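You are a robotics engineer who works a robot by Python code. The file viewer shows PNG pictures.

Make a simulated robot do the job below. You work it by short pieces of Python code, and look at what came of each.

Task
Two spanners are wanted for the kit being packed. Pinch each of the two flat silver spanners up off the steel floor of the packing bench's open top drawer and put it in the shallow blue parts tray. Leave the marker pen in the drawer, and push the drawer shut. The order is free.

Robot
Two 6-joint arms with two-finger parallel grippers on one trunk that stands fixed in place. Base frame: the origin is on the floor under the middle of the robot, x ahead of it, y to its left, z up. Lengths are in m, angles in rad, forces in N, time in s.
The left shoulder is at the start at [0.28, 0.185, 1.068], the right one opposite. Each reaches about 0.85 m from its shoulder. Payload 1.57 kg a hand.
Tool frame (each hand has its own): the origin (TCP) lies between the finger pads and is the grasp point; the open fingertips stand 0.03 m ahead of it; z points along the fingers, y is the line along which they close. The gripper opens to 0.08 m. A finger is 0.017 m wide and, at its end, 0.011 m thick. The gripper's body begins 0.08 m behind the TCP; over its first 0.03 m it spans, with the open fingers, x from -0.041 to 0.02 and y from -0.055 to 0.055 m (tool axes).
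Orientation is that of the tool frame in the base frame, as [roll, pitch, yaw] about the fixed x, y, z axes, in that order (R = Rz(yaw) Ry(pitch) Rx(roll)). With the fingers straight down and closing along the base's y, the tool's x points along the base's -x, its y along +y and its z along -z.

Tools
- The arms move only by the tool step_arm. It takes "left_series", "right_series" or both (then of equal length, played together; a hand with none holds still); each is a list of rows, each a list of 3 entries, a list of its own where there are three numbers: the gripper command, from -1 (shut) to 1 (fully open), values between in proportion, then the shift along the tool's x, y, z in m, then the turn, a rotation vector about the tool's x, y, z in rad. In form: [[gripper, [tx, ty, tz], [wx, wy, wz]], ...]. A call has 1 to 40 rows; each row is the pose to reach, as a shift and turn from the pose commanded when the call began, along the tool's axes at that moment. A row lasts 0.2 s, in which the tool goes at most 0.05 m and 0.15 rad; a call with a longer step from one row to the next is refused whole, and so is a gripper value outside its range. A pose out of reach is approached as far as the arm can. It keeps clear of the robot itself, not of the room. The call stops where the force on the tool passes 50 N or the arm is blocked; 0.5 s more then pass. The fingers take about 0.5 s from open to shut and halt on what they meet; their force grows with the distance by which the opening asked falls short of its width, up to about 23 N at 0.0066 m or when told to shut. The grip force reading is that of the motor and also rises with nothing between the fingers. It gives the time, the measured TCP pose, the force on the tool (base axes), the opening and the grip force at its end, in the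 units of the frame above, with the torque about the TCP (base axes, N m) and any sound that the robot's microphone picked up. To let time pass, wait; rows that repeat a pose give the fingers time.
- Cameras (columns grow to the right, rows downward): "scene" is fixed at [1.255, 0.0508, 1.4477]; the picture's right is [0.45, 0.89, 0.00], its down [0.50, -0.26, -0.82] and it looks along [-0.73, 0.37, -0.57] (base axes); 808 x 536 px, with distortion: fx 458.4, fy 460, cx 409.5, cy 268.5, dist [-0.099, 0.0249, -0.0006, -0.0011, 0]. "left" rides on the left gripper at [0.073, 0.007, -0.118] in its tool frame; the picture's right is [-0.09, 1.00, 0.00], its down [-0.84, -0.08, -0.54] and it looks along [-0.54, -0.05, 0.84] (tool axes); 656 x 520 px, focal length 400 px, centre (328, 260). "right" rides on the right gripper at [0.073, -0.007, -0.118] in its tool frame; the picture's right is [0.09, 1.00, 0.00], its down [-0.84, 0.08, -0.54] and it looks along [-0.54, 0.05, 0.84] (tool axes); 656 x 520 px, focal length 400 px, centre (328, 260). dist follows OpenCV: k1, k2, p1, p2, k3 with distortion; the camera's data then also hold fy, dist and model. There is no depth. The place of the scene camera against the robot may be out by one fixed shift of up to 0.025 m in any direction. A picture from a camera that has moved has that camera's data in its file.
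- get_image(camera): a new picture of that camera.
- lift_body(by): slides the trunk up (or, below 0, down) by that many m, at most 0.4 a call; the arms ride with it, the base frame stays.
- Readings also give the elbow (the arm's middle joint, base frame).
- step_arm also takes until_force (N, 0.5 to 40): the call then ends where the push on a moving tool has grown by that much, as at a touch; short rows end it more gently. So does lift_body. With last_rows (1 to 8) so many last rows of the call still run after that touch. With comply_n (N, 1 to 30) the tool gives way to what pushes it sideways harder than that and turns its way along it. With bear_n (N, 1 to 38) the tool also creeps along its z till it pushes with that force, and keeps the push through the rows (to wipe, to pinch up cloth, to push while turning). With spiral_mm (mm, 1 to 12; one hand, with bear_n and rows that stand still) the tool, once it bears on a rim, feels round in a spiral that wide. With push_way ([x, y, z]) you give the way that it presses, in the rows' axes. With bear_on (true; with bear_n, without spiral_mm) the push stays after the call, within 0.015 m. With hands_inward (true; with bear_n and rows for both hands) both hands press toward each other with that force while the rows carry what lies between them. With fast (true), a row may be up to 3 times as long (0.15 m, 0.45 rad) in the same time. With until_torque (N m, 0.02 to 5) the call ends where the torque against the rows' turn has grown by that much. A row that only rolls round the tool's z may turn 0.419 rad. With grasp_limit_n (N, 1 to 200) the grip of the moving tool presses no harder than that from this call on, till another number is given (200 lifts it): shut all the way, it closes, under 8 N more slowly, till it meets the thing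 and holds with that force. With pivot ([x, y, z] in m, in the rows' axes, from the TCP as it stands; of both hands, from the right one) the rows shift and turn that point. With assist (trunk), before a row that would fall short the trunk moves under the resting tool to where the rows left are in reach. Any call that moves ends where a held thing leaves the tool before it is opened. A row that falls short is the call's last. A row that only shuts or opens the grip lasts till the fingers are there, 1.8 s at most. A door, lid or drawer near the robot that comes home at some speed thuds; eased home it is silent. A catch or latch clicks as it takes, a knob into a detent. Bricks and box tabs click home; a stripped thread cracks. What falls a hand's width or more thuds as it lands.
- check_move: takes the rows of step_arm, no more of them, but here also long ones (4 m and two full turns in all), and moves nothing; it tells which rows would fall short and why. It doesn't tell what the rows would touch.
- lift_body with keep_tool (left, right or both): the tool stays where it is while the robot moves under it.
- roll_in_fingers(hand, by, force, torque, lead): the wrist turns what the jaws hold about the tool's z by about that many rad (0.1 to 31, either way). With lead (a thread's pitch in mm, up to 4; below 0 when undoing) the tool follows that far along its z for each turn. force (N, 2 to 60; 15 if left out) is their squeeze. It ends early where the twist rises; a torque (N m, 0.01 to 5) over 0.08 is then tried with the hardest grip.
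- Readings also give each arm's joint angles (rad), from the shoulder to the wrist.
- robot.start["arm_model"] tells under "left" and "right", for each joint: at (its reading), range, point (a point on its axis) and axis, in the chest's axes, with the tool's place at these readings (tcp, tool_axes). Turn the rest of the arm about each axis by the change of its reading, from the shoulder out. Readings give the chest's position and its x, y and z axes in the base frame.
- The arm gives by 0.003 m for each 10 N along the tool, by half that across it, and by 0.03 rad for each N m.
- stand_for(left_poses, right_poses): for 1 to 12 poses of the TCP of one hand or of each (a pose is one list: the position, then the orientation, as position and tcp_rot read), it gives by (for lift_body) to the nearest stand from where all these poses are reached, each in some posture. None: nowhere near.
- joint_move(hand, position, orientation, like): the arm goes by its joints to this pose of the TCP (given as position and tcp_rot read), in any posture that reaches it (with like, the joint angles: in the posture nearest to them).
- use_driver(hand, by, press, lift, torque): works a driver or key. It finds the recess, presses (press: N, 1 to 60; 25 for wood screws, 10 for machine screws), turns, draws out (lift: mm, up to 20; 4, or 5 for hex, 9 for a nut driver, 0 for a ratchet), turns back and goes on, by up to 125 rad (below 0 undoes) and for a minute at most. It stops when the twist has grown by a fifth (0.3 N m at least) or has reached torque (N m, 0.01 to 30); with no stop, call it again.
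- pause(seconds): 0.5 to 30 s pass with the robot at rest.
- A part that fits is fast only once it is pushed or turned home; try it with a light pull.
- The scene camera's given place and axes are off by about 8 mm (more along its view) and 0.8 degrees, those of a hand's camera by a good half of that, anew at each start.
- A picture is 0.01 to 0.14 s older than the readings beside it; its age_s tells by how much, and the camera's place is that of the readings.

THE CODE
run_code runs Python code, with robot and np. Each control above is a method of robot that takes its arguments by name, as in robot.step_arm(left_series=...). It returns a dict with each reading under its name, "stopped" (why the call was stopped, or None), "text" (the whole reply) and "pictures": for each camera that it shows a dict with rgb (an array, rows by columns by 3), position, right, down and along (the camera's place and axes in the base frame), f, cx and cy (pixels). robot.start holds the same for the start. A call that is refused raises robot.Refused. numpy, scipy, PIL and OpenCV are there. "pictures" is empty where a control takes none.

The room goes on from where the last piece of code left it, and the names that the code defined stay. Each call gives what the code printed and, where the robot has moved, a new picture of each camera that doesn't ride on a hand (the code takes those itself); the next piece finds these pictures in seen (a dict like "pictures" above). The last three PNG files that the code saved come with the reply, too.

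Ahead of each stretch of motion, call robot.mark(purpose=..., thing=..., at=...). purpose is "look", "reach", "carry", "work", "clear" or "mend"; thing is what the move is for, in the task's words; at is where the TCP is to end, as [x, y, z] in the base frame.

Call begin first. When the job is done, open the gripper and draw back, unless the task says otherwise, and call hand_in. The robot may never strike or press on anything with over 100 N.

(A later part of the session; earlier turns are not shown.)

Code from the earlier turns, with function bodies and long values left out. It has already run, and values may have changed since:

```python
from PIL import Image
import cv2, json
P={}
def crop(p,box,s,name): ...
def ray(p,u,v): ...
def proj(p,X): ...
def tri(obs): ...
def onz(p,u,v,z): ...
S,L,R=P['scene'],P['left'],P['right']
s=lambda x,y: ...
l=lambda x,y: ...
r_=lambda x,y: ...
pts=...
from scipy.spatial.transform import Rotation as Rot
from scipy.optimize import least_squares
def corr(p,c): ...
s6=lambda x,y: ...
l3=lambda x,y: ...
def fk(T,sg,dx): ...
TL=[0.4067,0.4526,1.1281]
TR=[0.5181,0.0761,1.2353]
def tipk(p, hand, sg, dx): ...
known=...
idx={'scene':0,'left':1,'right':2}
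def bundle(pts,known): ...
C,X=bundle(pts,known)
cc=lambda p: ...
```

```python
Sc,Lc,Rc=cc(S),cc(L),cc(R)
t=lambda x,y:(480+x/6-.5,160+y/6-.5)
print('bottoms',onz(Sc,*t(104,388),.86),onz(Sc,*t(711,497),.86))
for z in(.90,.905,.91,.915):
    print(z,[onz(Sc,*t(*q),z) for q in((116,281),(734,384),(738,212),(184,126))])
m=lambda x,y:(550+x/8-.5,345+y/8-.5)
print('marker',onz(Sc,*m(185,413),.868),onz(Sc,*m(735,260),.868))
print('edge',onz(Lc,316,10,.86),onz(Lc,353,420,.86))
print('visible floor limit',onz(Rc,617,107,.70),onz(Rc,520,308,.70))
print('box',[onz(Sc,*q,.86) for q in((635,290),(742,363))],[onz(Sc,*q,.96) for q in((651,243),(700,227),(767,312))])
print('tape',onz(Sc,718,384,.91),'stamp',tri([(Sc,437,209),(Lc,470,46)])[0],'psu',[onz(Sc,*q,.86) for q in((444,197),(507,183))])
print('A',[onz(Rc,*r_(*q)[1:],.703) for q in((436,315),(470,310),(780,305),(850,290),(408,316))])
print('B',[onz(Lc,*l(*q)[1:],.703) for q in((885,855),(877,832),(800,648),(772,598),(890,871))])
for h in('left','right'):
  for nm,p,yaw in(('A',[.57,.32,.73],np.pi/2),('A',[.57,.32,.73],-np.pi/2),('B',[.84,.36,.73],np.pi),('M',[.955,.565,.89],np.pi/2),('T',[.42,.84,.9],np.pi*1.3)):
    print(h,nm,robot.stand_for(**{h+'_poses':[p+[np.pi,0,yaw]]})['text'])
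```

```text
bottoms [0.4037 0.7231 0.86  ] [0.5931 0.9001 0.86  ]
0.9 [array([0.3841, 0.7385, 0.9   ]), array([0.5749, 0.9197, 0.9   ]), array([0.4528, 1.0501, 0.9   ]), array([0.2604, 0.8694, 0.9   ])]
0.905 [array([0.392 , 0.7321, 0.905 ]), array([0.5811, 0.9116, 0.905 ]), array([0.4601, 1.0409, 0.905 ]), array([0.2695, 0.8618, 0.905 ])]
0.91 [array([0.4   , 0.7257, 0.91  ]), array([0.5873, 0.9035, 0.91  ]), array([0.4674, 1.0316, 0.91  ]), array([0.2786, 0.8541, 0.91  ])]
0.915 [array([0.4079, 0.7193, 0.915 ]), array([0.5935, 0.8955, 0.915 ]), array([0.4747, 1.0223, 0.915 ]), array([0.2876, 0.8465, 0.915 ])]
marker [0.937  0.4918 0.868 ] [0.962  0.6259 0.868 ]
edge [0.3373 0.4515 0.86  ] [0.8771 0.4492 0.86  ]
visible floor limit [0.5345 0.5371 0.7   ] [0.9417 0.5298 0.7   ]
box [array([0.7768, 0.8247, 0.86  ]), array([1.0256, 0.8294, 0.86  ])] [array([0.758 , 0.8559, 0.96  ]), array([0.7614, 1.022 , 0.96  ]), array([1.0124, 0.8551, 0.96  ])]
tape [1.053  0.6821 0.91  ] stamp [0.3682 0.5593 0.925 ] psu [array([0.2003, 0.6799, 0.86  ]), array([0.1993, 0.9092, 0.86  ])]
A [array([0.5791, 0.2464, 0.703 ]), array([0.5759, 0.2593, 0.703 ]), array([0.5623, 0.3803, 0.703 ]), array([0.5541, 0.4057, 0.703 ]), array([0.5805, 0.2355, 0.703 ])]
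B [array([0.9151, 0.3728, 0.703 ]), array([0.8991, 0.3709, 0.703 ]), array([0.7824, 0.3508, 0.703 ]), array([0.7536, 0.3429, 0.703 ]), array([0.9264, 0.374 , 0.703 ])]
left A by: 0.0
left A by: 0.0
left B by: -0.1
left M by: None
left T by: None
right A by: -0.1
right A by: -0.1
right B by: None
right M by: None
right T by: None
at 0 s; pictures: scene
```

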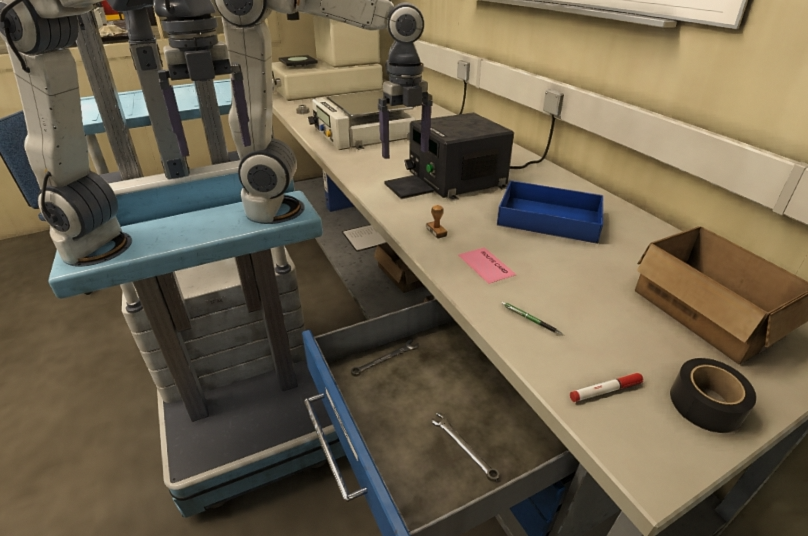

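```python
AM=robot.start['arm_model']
def FK(h,q,chest):
    m=AM[h];Rm=np.eye(3);tt=np.zeros(3);js=[]
    for i in range(7):
        p=np.array(m['point'][i]);a=np.array(m['axis'][i]);js.append(Rm@p+tt+chest)
        if np.linalg.norm(a)<.5: continue
        Ri=Rot.from_rotvec(a/np.linalg.norm(a)*(q[i]-m['at'][i])).as_matrix()
        tt=tt+Rm@(p-Ri@p);Rm=Rm@Ri
    return Rm@np.array(m['tcp'])+tt+chest,Rm@np.array(m['tool_axes']).T,js
def IK(h,p,Rt,cz=1.068,q0=None):
    m=AM[h];ch=np.array([.28,0,cz]);k=[0,1,3,4,5,6];rg=np.array(m['range'])[k]
    q0=np.array(m['at'] if q0 is None else q0)[k]
    def f(x):
        q=np.insert(x,2,0);a,b,_=FK(h,q,ch)
        return np.r_[a-p,.2*Rot.from_matrix(b@Rt.T).as_rotvec()]
    o=least_squares(f,np.clip(q0,rg[:,0]+1e-4,rg[:,1]-1e-4),bounds=(rg[:,0],rg[:,1]))
    return np.insert(o.x,2,0),np.linalg.norm(o.fun)
def ori(head,tilt,roll=0):
    # fingers down, leaning to point toward heading; camera on the side away from the heading
    R0=np.diag([-1.,1,-1])
    return Rot.from_euler('z',head,degrees=True).as_matrix()@Rot.from_euler('x',roll,degrees=True).as_matrix()@Rot.from_euler('y',-tilt,degrees=True).as_matrix()@R0
def tcp_of(tip,Rt): return np.array(tip)-.03*Rt[:,2]
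last=robot.start
def pose(h): return np.array(last[h+'_position']),Rot.from_euler('xyz',last[h+'_tcp_rot']).as_matrix()
def row(p0,R0,p,Rt,g): return [float(g),(R0.T@(np.array(p)-p0)).tolist(),Rot.from_matrix(R0.T@Rt).as_rotvec().tolist()]
c0=np.array([.4035,.723]);tu=np.array([.729,.684]);tv=np.array([-.684,.729])
tray=lambda u,v,z:np.r_[c0+u*tu+v*tv,z]
tests=[('left','A',[.568,.326,.703],ori(96.5,15)),('left','B',[.835,.36,.703],ori(9.8,25)),
('left','TA',tray(.105,.045,.866),ori(48,15)),('left','TA up',tray(.105,.045,.95),ori(48,15)),('left','TA18',tray(.105,.045,.866),ori(48,18)),
('left','TB',tray(.11,.10,.866),ori(50,25)),('left','TB up',tray(.11,.10,.95),ori(50,25)),
('left','M',[.948,.555,.865],ori(80,35,-30)),('left','M',[.948,.555,.865],ori(80,45,-20)),
('right','push0',[.70,.11,.735],ori(70,50)),('right','push1',[.70,.43,.735],ori(70,55)),('left','push0',[.745,.11,.72],ori(0,0)),('left','push1',[.745,.43,.72],ori(90,40))]
for h,n,tip,Rt in tests:
    p=tcp_of(tip,Rt);print(h,n,*IK(h,p,Rt))
    print('   ',robot.check_move(**{h+'_series':[row(*pose(h),p,Rt,1)]})['text'])
```

```text
left A [ 0.2501  0.9093  0.      2.2716  1.2923 -0.2699  0.147 ] 1.598957538002014e-13
    left hand would fall short: row 1 (row 1: joint 6 at its end (1 is at the shoulder); short by 0.038 m and 0.14 rad; another posture of the arm reaches the last pose; with assist the robot looks for a place from which the rows are in reach)
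left B [ 0.3358  1.1248  0.      1.5461  1.054   0.0798 -1.202 ] 7.723712707203035e-13
    every row is in reach
left TA [ 1.363   1.1784  0.      0.6799  0.1492  1.0602 -0.5835] 5.11807982958791e-11
    every row is in reach
left TA up [ 1.363   1.1487  0.      0.4544  0.1345  1.3128 -0.5447] 3.3348536226349627e-11
    every row is in reach
left TA18 [ 1.3738  1.1174  0.      0.8207  0.1965  0.9403 -0.631 ] 3.4397877975199495e-10
    every row is in reach
left TB [ 1.4617  1.2009  0.      0.6851  0.3023  0.9082 -0.7339] 4.021627815750285e-13
    every row is in reach
left TB up [ 1.4617  1.1443  0.      0.5154  0.263   1.1257 -0.6599] 7.023018384268584e-11
    every row is in reach
left M [ 0.4248  1.2021  0.      0.8641  2.4768 -0.4042 -1.4739] 6.385329635788212e-14
    every row is in reach
left M [ 0.3392  1.3309  0.      0.6267  2.2543 -0.6959 -1.376 ] 5.645154540620785e-10
    every row is in reach
right push0 [-0.3055  1.0989  0.      1.9522 -0.9816 -0.8196  0.0983] 2.1902963752386965e-14
    every row is in reach
right push1 [-0.8765  1.4228  0.      1.0199 -0.8981 -0.3622  0.6616] 9.84297883828451e-12
    every row is in reach
left push0 [-0.1596  1.0133  0.      1.6169  0.0003  0.5113  0.1595] 1.1030932236738761e-12
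    left hand would fall short: row 1 (row 1: the arm would meet the other arm; short by 0.121 m and 0.0 rad; the last pose is in reach with the trunk moved by 0.05 m; with assist the robot looks for a place from which the rows are in reach)
left push1 [ 0.1727  1.1682  0.      1.5344  1.913  -0.7371 -0.6722] 2.195678503861841e-10
    every row is in reach
at 0 s; pictures: scene
```

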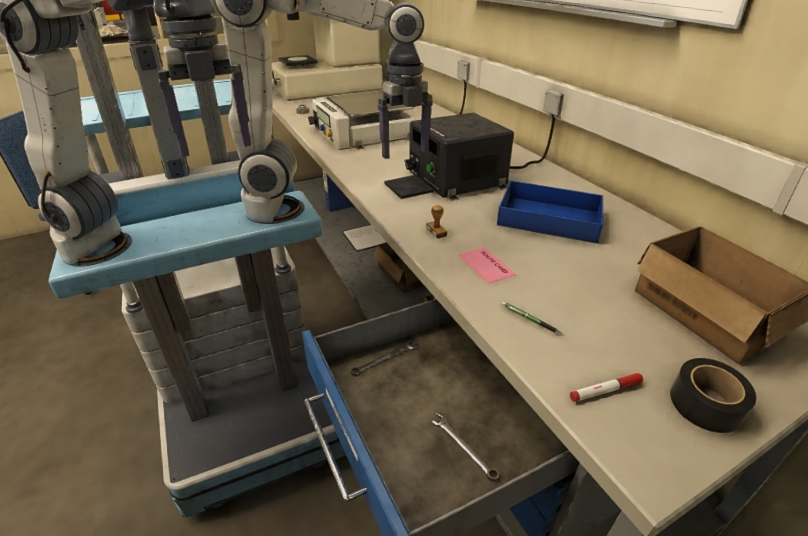

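```python
from scipy.interpolate import PchipInterpolator
from scipy.spatial.transform import RotationSpline
G={'left':1.,'right':1.}
gw=lambda w:w/.04-1
def plan(h,wps,g=None,v=.04,w=.12,gspan=(0,1)):
    """wps: list of (TCP position, R). Smooth eased path as rows."""
    p0,R0=pose(h);g0=G[h];g=g0 if g is None else g
    ps=np.array([p0]+[a for a,b in wps]);Rs=[R0]+[b for a,b in wps]
    rv=np.array([Rot.from_matrix(R0.T@b).as_rotvec() for b in Rs])
    d=np.maximum(np.linalg.norm(np.diff(ps,axis=0),axis=1)/v,np.linalg.norm(np.diff(rv,axis=0),axis=1)/w)+1e-6
    sk=np.r_[0,np.cumsum(d)];fp=PchipInterpolator(sk,ps);fr=PchipInterpolator(sk,rv)
    ss=np.linspace(0,sk[-1],500)
    dd=np.maximum(np.linalg.norm(np.diff(fp(ss),axis=0),axis=1)/v,np.linalg.norm(np.diff(fr(ss),axis=0),axis=1)/w)
    cum=np.r_[0,np.cumsum(dd)];n=2
    while True:
        k=np.arange(n);sp=np.minimum(1,np.minimum((k+1)/3,(n-k)/4))
        if sp.sum()>=cum[-1]:break
        n+=1
    fr_=np.cumsum(sp)/sp.sum();si=np.interp(fr_*cum[-1],cum,ss)
    rows=[];path=[]
    for a,s_ in zip(fr_,si):
        b=np.clip((a-gspan[0])/(gspan[1]-gspan[0]),0,1)
        rows.append([float(g0+(g-g0)*b),(R0.T@(fp(s_)-p0)).tolist(),fr(s_).tolist()]);path.append((fp(s_),R0@Rot.from_rotvec(fr(s_)).as_matrix()))
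    return rows,path
def show(h):
    p,Rt=pose(h)
    print('stopped',last['stopped'],'t',last['clock'],'tcp',p,'tip',p+.03*Rt[:,2],'F',last[h+'_ft_force'],'T',last[h+'_wrist_torque'],'w',last[h+'_grip_width'],'gf',last[h+'_grasp_force'],'q',last[h+'_joint angles'],'chest',last['chest position'])
    for ln in last['text'].splitlines():
        if not ln.startswith(('left_','right_','chest','trunk','clock')): print('  |',ln)
def run(h,rows,**kw):
    global last
    last=robot.step_arm(**{h+'_series':rows},**kw);G[h]=rows[-1][0];show(h)
def chk(h,rows,path,verbose=False):
    q=last[h+'_joint angles'];qs=[]
    for p,Rt in path:
        q,e=IK(h,p,Rt,last['chest position'][2],q);qs.append(q)
        if verbose or e>1e-3: print(p+.03*Rt[:,2],q,round(e,4))
    qs=np.array(qs);tx=robot.check_move(**{h+'_series':rows})['text']
    print(len(rows),'rows; max dq',np.abs(np.diff(qs,axis=0)).max(0),'min|q6|',np.abs(qs[:,5]).min(),tx);return 'every row' in tx
def snap(c,name=None,sc=2):
    p=robot.get_image(camera=c)['pictures'][c];p['n']=c
    if name:
        im=Image.fromarray(p['rgb']);im.resize((im.width*sc,im.height*sc),Image.BICUBIC).save(name)
    return p
RA=ori(96.5,15);pA=tcp_of([.568,.32,.94],RA)
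rows,path=plan('left',[(pA,RA)],g=gw(.042))
if chk('left',rows,path):
    robot.mark(purpose='reach',thing='near spanner',at=pA.tolist());run('left',rows)
    L1=snap('left','a.png');S1=snap('scene');crop(S1,(240,60,500,400),4,'b.png')
```

```text
17 rows; max dq [0.0714 0.05   0.     0.054  0.0484 0.0593 0.2244] min|q6| 0.7088438619840006 every row is in reach
stopped None t 4.0 tcp [0.57   0.3126 0.9693] tip [0.5691 0.3203 0.9403] F [0.0, 0.4, 0.1] T [0.04, 0.02, -0.01] w 0.043 gf 0.1 q [0.23, 0.168, 0.0, 2.272, -0.401, 0.716, 1.759] chest [0.28, -0.0006, 1.0681]
  | left joints allow a turn about the tool's z of: [4.712, -1.222]
at 4 s; pictures: scene, a.png, b.png
```

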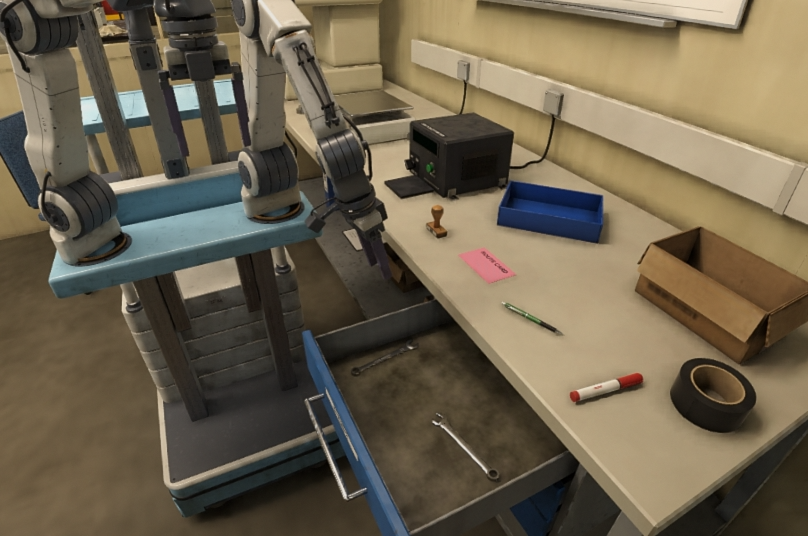

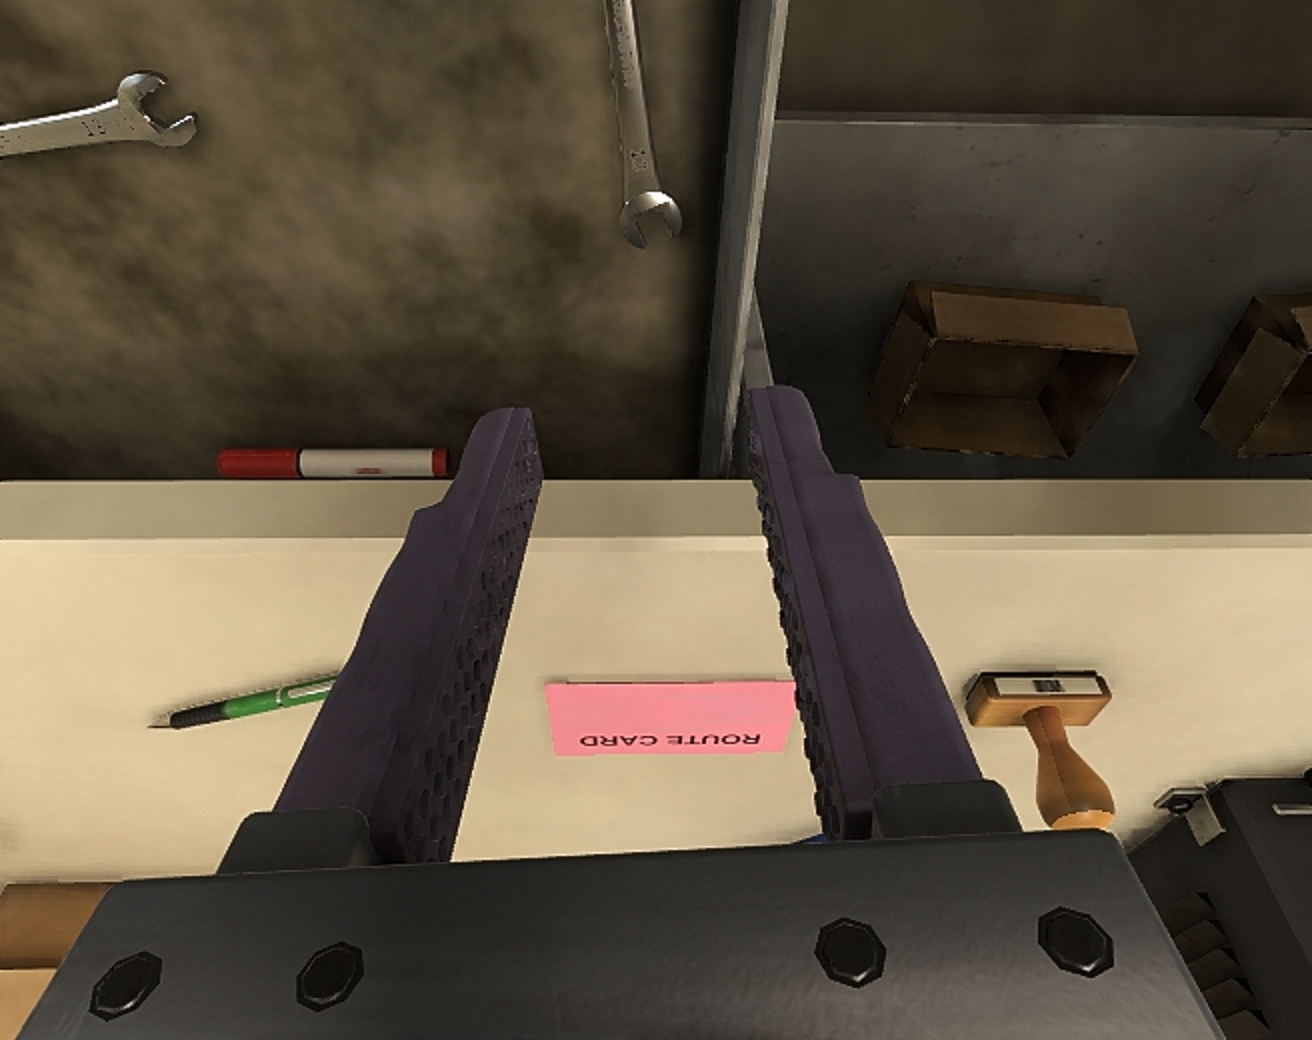

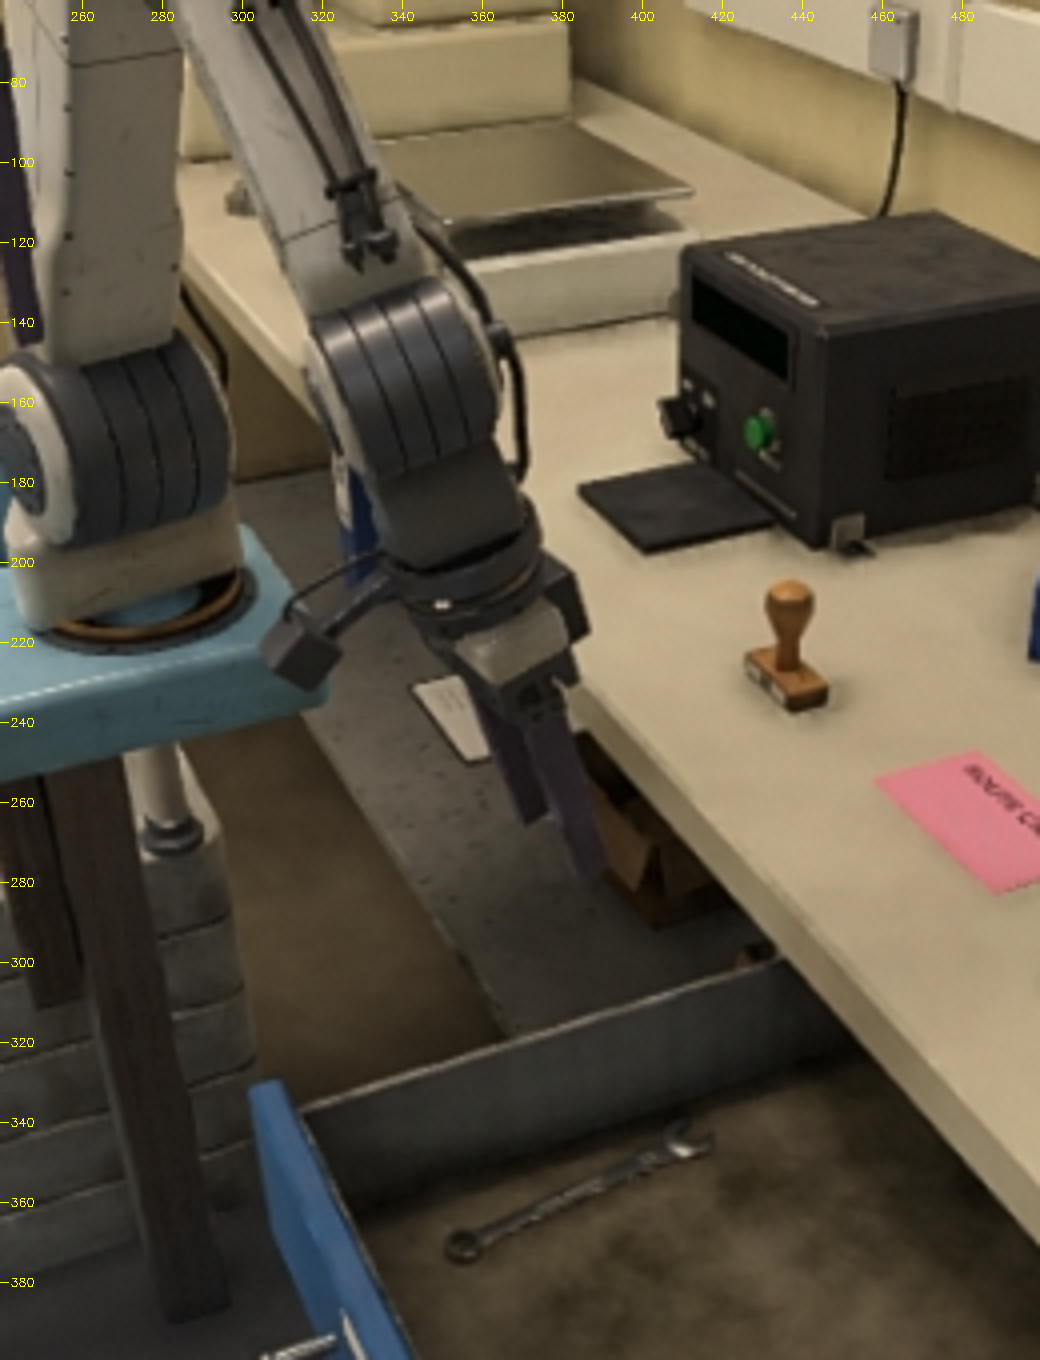

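```python
h2=lambda p,x,y:(p,x/2-.5,y/2-.5)
L1c=cc(L1)
print([onz(*h2(L1c,*q),.703) for q in((620,2),(641,180),(652,208),(141,100))], onz(*h2(L1c,218,463),.71),onz(*h2(L1c,448,463),.71))
robot.mark(purpose='reach',thing='near spanner',at=(pose('left')[0]+[0,0,-.16]).tolist())
last=robot.lift_body(by=-.16);show('left')
L2=snap('left','a.png');S2=snap('scene');crop(S2,(280,180,480,400),5,'b.png')
```

```text
[array([0.5764, 0.3053, 0.703 ]), array([0.5676, 0.3757, 0.703 ]), array([0.5624, 0.389 , 0.703 ]), array([0.7769, 0.344 , 0.703 ])] [0.8188 0.546  0.71  ] [0.6828 0.5465 0.71  ]
stopped None t 6.5 tcp [0.5695 0.313  0.8099] tip [0.5686 0.3207 0.7809] F [-0.1, 0.9, -0.1] T [-0.01, 0.01, -0.01] w 0.043 gf 0.0 q [0.23, 0.166, 0.0, 2.271, -0.4, 0.717, 1.758] chest [0.2805, 0.0003, 0.9073]
at 6 s; pictures: scene, a.png, b.png
```

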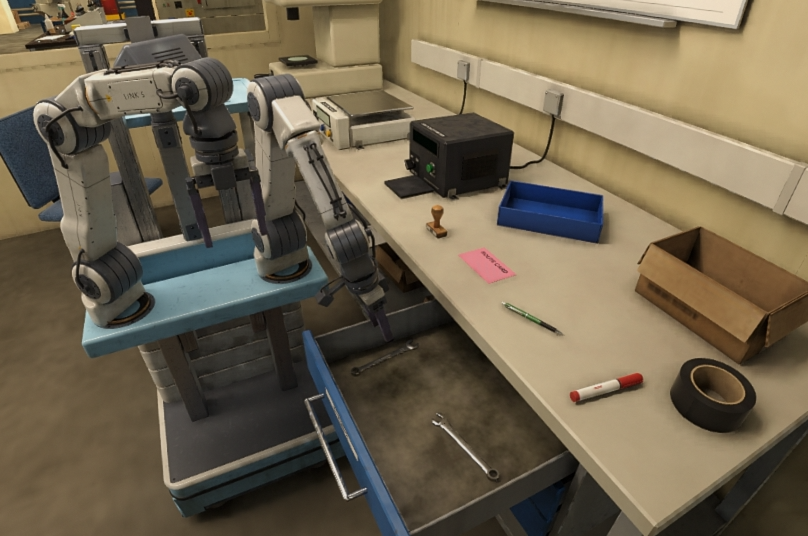

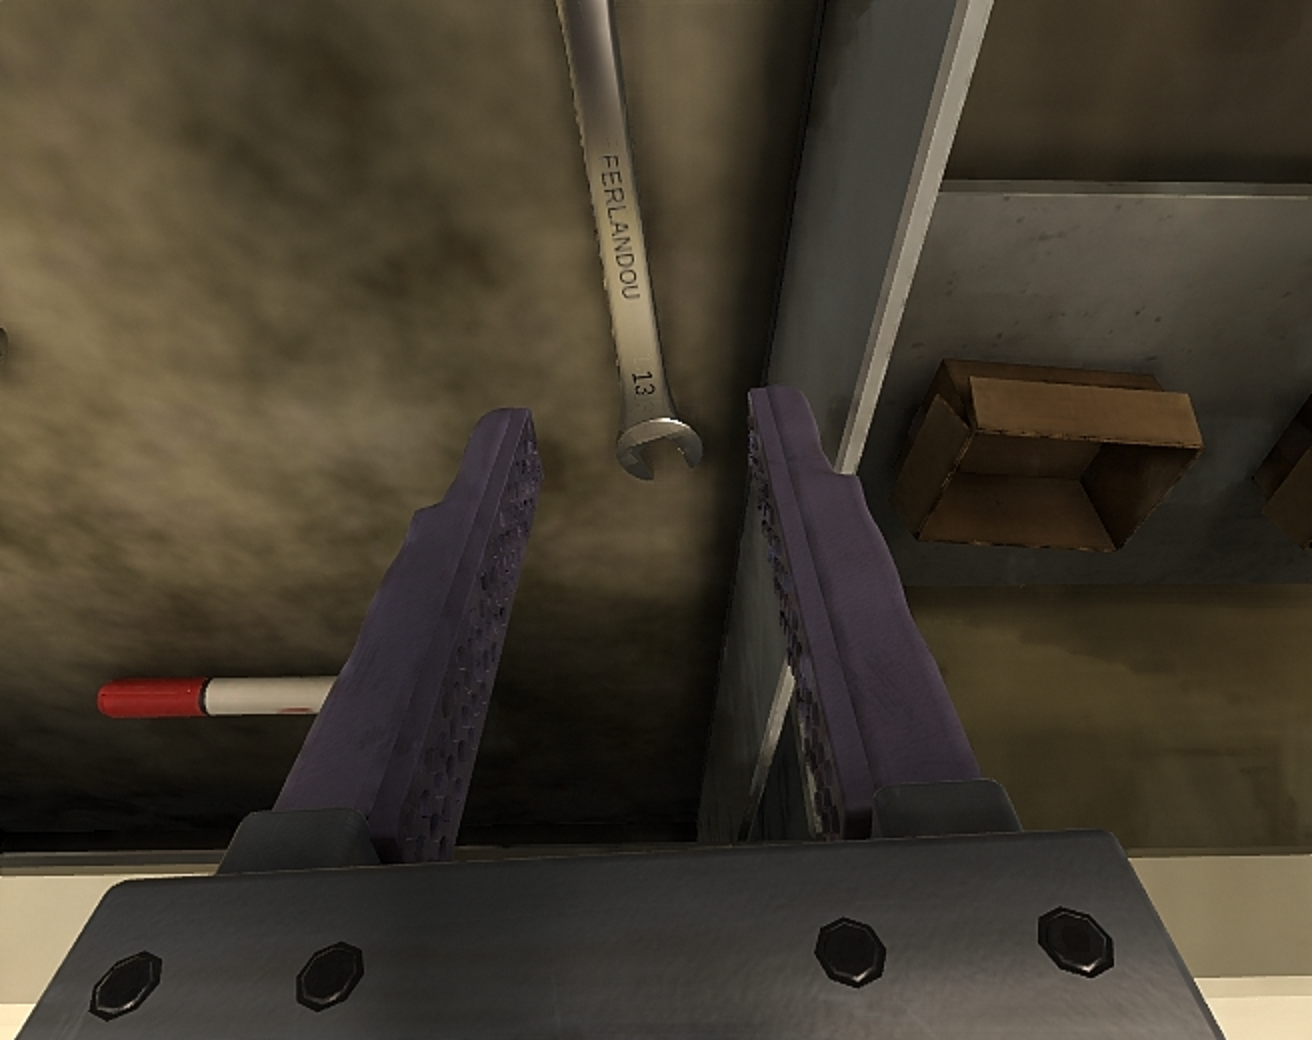

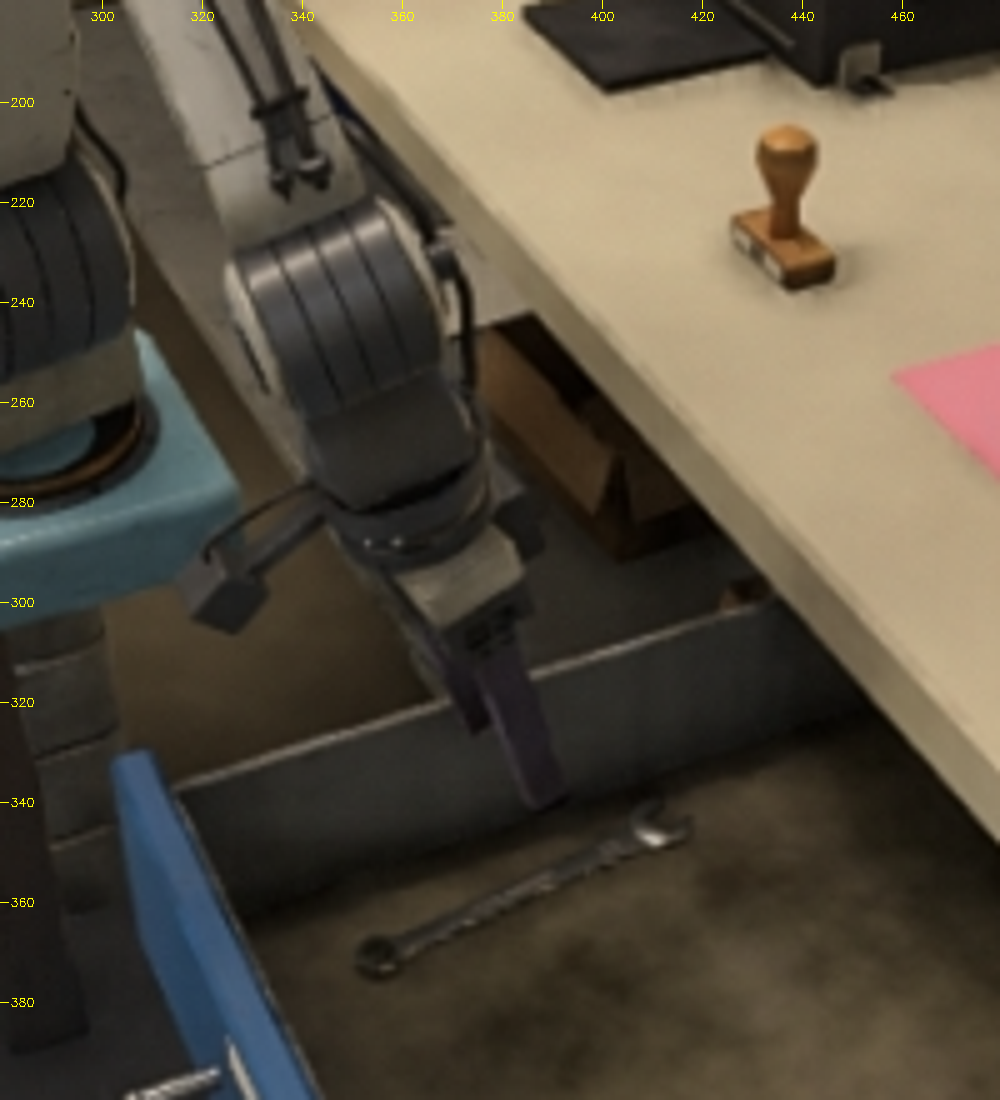

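```python
L2c=cc(L2)
print(tri([h2(L1c,639,161),h2(L2c,643,383)]),tri([h2(L1c,299,463),h2(L2c,204,697)]),tri([h2(L1c,644,248),h2(L2c,651,479)]))
for z in(.70,.705):
    a=[onz(*h2(L2c,*q),z) for q in((583,3),(613,200),(643,383),(651,479))];print(a,np.degrees(np.arctan2(*(a[2]-a[0])[[1,0]])))
print('width',onz(*h2(L2c,590,200),.703),onz(*h2(L2c,637,200),.703))
print('wall foot',onz(*h2(L2c,823,3),.70),onz(*h2(L2c,768,370),.70),'top',onz(*h2(L2c,968,3),.78),onz(*h2(L2c,850,440),.78))
print('tips',onz(*h2(L2c,529,409),.7787),onz(*h2(L2c,750,391),.7787))
```

```text
(array([0.5687, 0.3676, 0.7019]), [array([-0.1,  0. ]), array([ 0.2, -0. ])]) (array([0.7737, 0.5497, 0.7061]), [array([-0.3, -0.1]), array([0.4, 0.1])]) (array([0.5657, 0.4096, 0.7025]), [array([ 0.1, -0. ]), array([-0.2,  0. ])])
[array([0.583 , 0.2643, 0.7   ]), array([0.5772, 0.3091, 0.7   ]), array([0.5688, 0.3691, 0.7   ]), array([0.5655, 0.412 , 0.7   ])] 97.71933163418923
[array([0.5827, 0.263 , 0.705 ]), array([0.5771, 0.3067, 0.705 ]), array([0.5689, 0.3652, 0.705 ]), array([0.5657, 0.407 , 0.705 ])] 97.71933163418926
width [0.5831 0.3077 0.703 ] [0.5709 0.3076 0.703 ]
wall foot [0.5298 0.2635 0.7   ] [0.5295 0.3639 0.7   ] top [0.5271 0.2423 0.78  ] [0.5272 0.3215 0.78  ]
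tips [0.5932 0.3142 0.7787] [0.5493 0.3096 0.7787]
at 6 s; pictures: none, as the robot has not moved
```

```python
RA=ori(97.5,15);pA=tcp_of([.5735,.326,.709],RA)
rows,path=plan('left',[(pA,RA)],g=gw(.034),v=.03)
def touch(h,d,step=.002,f=3,**kw):
    p0,R0=pose(h);d=np.array(d,float);n=int(np.ceil(np.linalg.norm(d)/step))
    run(h,[row(p0,R0,p0+d*(i+1)/n,R0,G[h]) for i in range(n)],until_force=f,**kw)
if chk('left',rows,path):
    robot.mark(purpose='reach',thing='near spanner',at=(pA-[0,0,.009]).tolist());run('left',rows)
    if not last['stopped'] and abs(last['left_ft_force'][2])<2: touch('left',[0,0,-.02],f=2.5)
    L3=snap('left','a.png');S3=snap('scene');crop(S3,(280,220,480,400),5,'b.png')
```

```text
5 rows; max dq [0.0034 0.062  0.     0.0162 0.0528 0.0667 0.0657] min|q6| 0.4945844709552603 every row is in reach
stopped None t 8.2 tcp [0.5748 0.318  0.7346] tip [0.5738 0.3258 0.7056] F [-0.3, 0.2, -0.7] T [0.02, -0.03, 0.02] w 0.0331 gf 0.0 q [0.243, 0.372, 0.0, 2.323, -0.585, 0.487, 1.986] chest [0.2805, 0.0003, 0.9073]
  | left joints allow a turn about the tool's z of: [4.887, -1.047]
stopped stopped in row 5 (left hand): the force on the tool changed by as much as was asked; the commanded pose now lies on the row's line, as far along as the tool got t 9.8 tcp [0.5739 0.3177 0.7317] tip [0.5729 0.3255 0.7027] F [0.9, 0.9, 1.5] T [0.02, 0.01, 0.0] w 0.0331 gf 0.1 q [0.243, 0.387, 0.0, 2.323, -0.6, 0.475, 2.004] chest [0.2805, 0.0003, 0.9072]
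  | left joints allow a turn about the tool's z of: [4.887, -0.873]
  | stopped in row 5 (left hand): the force on the tool changed by as much as was asked; the commanded pose now lies on the row's line, as far along as the tool got
at 10 s; pictures: scene, a.png, b.png
```

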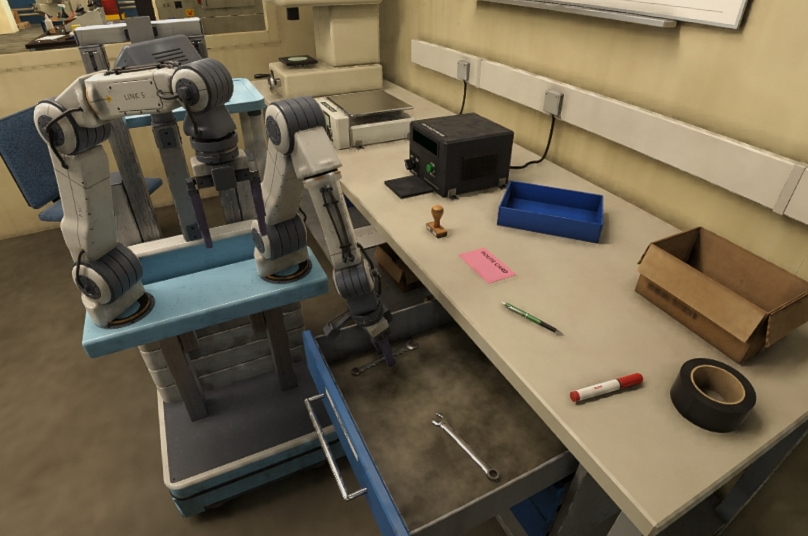

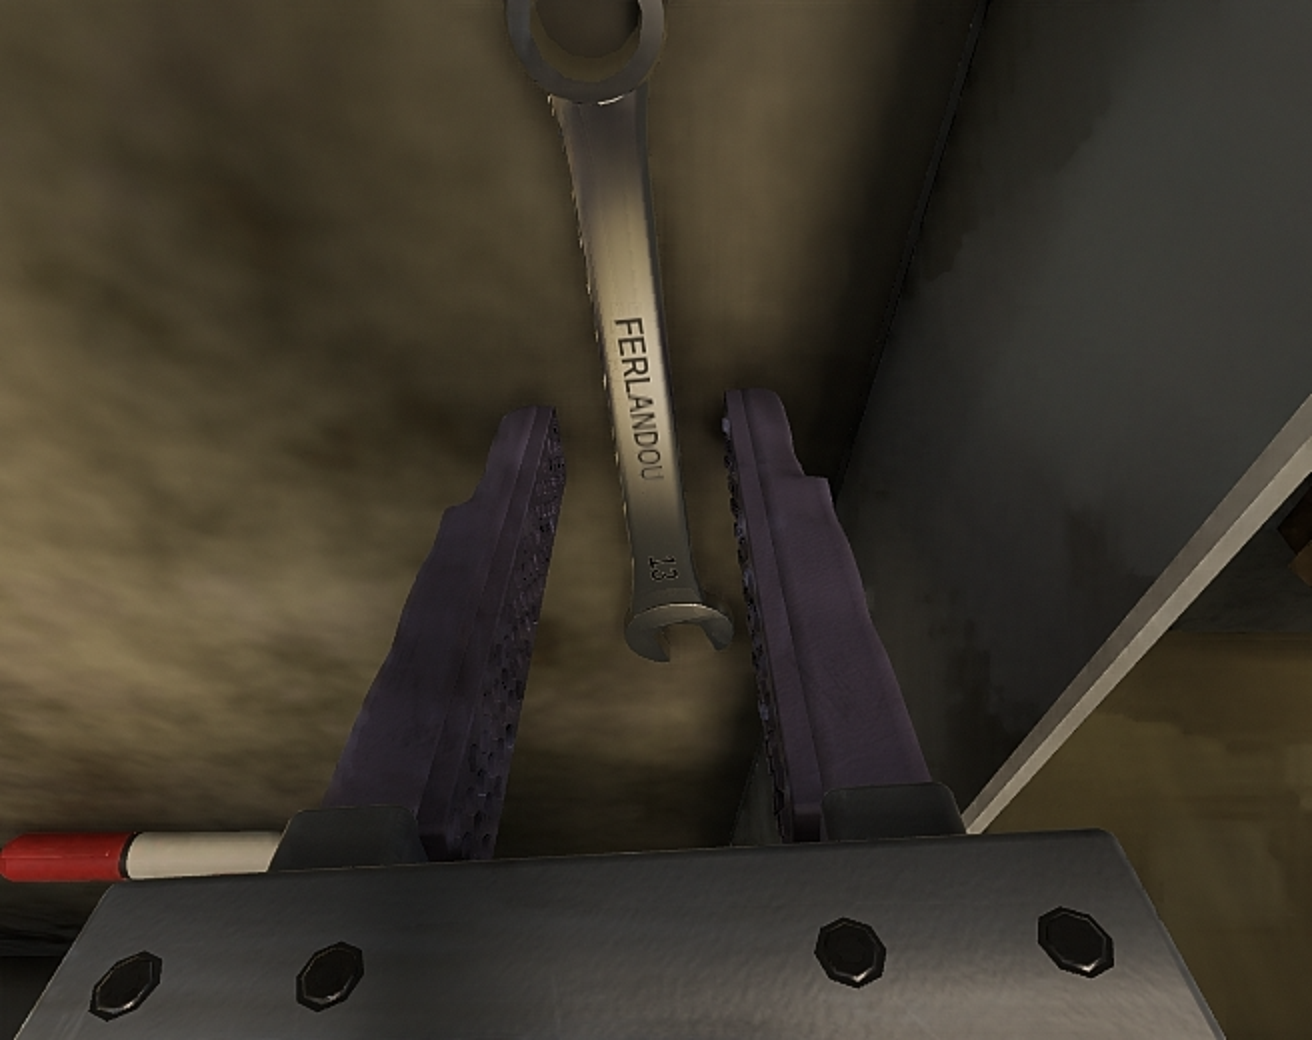

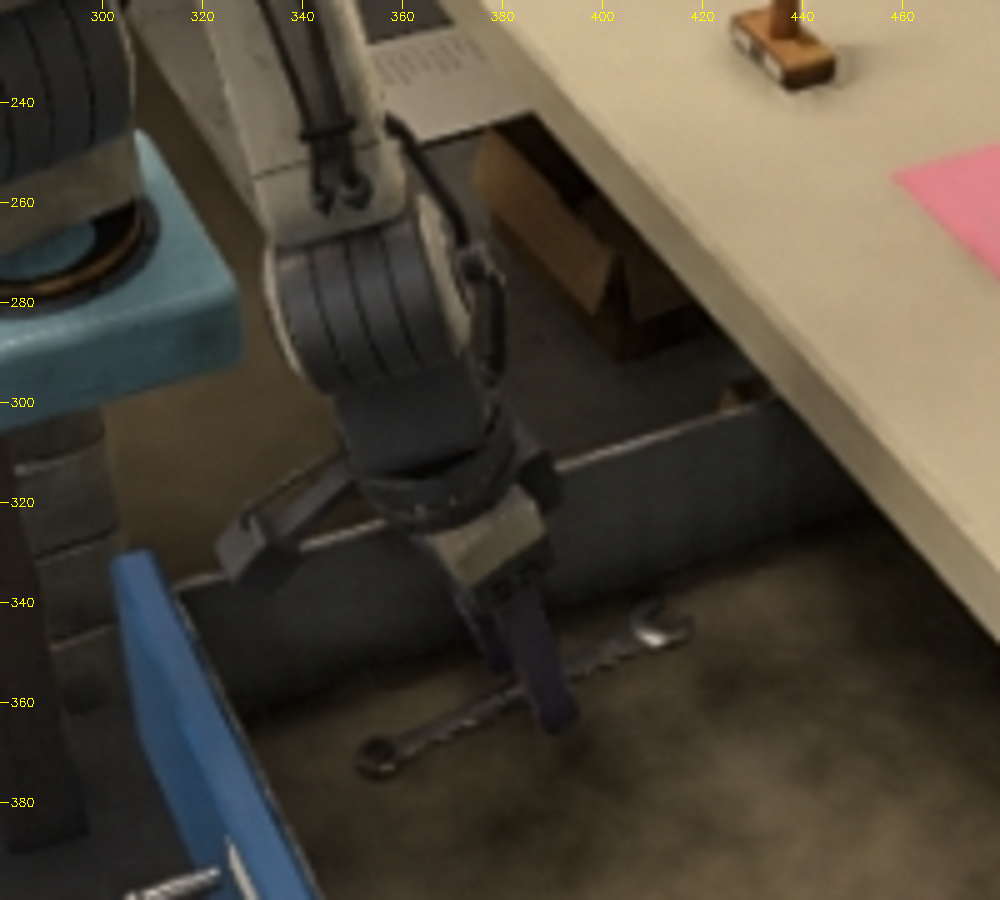

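```python
robot.mark(purpose='reach',thing='near spanner',at=pose('left')[0].tolist())
run('left',[[-1,[0,0,0],[0,0,0]]])
L4=snap('left','a.png')
```

```text
stopped None t 10.3 tcp [0.574  0.3176 0.7317] tip [0.573  0.3254 0.7027] F [0.2, -0.3, 0.8] T [-0.02, -0.01, -0.02] w 0.0128 gf 22.3 q [0.243, 0.387, 0.0, 2.325, -0.602, 0.475, 2.005] chest [0.2805, 0.0003, 0.9073]
  | left joints allow a turn about the tool's z of: [4.887, -0.873]
at 10 s; pictures: scene, a.png
```

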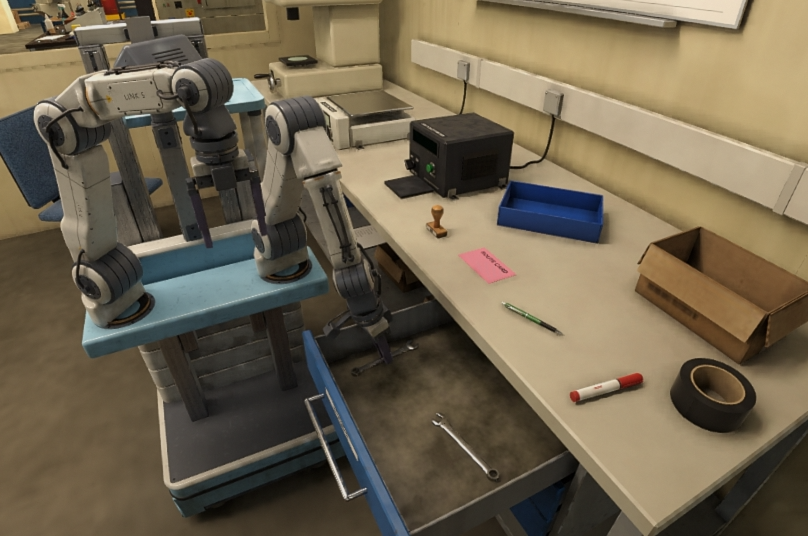

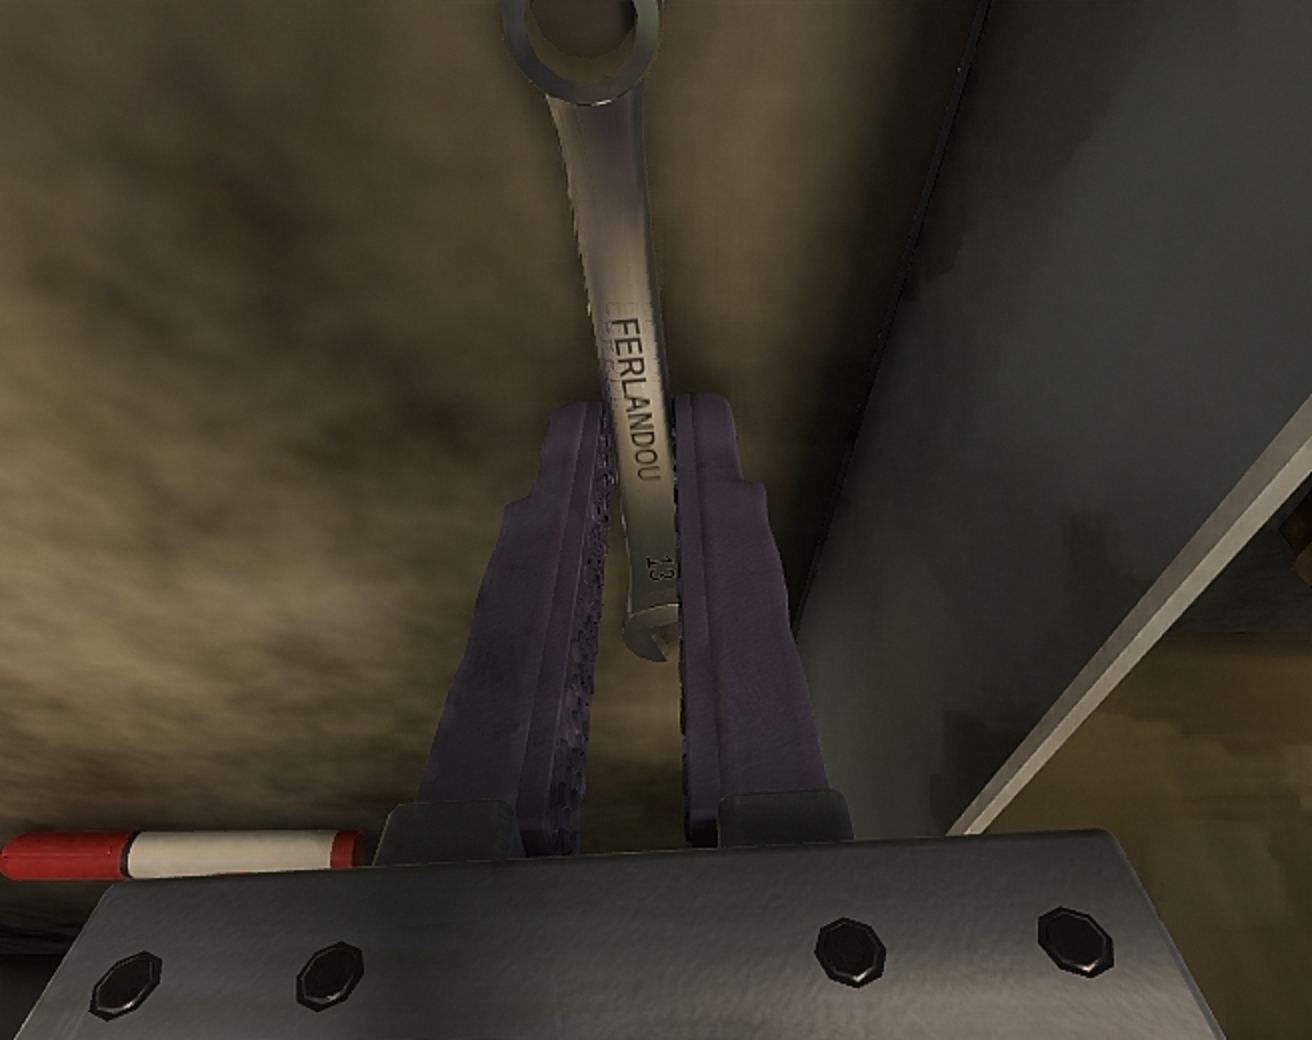

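```python
robot.mark(purpose='carry',thing='near spanner',at=(pose('left')[0]+[0,0,.18]).tolist())
last=robot.lift_body(by=.18);show('left')
L5=snap('left','a.png');S5=snap('scene');crop(S5,(280,160,480,400),5,'b.png')
RT=ori(47,15)
wps=[(tcp_of([.565,.36,.955],ori(92,15)),ori(92,15)),(tcp_of([.53,.58,.985],ori(70,15)),ori(70,15)),(tcp_of(tray(.112,.05,.955),RT),RT)]
rows,path=plan('left',wps,v=.04,w=.1);chk('left',rows,path,True)
```

```text
stopped None t 13.0 tcp [0.5754 0.3184 0.9097] tip [0.5744 0.3262 0.8807] F [-0.1, -0.3, -0.7] T [-0.01, 0.02, 0.02] w 0.0128 gf 23.4 q [0.243, 0.391, 0.0, 2.321, -0.602, 0.473, 2.005] chest [0.2792, 0.0007, 1.0879]
[0.5733 0.3292 0.8929] [ 0.2547  0.3583  0.      2.3162 -0.569   0.4997  1.9451] 0.0
[0.571  0.3364 0.9168] [ 0.2805  0.2875  0.      2.3049 -0.5035  0.5579  1.8195] 0.0
[0.5666 0.3534 0.9498] [ 0.3403  0.1984  0.      2.2765 -0.4311  0.6357  1.6273] 0.0
[0.5599 0.3868 0.9644] [ 0.4546  0.1699  0.      2.2491 -0.3961  0.6379  1.4024] 0.0
[0.5545 0.4232 0.9722] [ 0.5713  0.1767  0.      2.2046 -0.3551  0.6274  1.1834] 0.0
[0.5494 0.46   0.9776] [ 0.6805  0.2025  0.      2.1446 -0.3037  0.6206  0.9691] 0.0
[0.5441 0.4969 0.9813] [ 0.7802  0.2421  0.      2.0711 -0.2446  0.6217  0.7608] 0.0
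[0.5385 0.5339 0.9838] [ 0.8704  0.2926  0.      1.9852 -0.1821  0.6325  0.561 ] 0.0
[0.5319 0.5707 0.9849] [ 0.9521  0.3518  0.      1.8884 -0.12    0.6532  0.3713] 0.0
[0.5239 0.6073 0.9847] [ 1.0267  0.4184  0.      1.7816 -0.0614  0.6835  0.1928] 0.0
[0.5149 0.6435 0.9835] [ 1.0943  0.4924  0.      1.6621 -0.0093  0.7253  0.0298] 0.0
[0.505  0.6794 0.9811] [ 1.1553  0.5746  0.      1.5276  0.0349  0.779  -0.1166] 0.0
[0.4942 0.715  0.9776] [ 1.2104  0.6667  0.      1.3741  0.0708  0.8455 -0.2464] 0.0
[0.4826 0.7502 0.9728] [ 1.2601  0.7722  0.      1.1938  0.0989  0.928  -0.3601] 0.0
[0.4704 0.7849 0.9667] [ 1.3051  0.8994  0.      0.9691  0.1198  1.0351 -0.4575] 0.0
[0.4608 0.8106 0.9613] [ 1.336   1.0243  0.      0.7387  0.1308  1.1482 -0.518 ] 0.0
[0.4543 0.8276 0.9572] [ 1.3554  1.1528  0.      0.4895  0.1354  1.2737 -0.5476] 0.0
[0.4509 0.8361 0.955 ] [ 1.3647  1.2811  0.      0.229   0.1362  1.4022 -0.5513] 0.0014
18 rows; max dq [0.1167 0.1285 0.     0.2605 0.0723 0.1285 0.2249] min|q6| 0.4997047419326071 every row is in reach
at 13 s; pictures: scene, a.png, b.png
```

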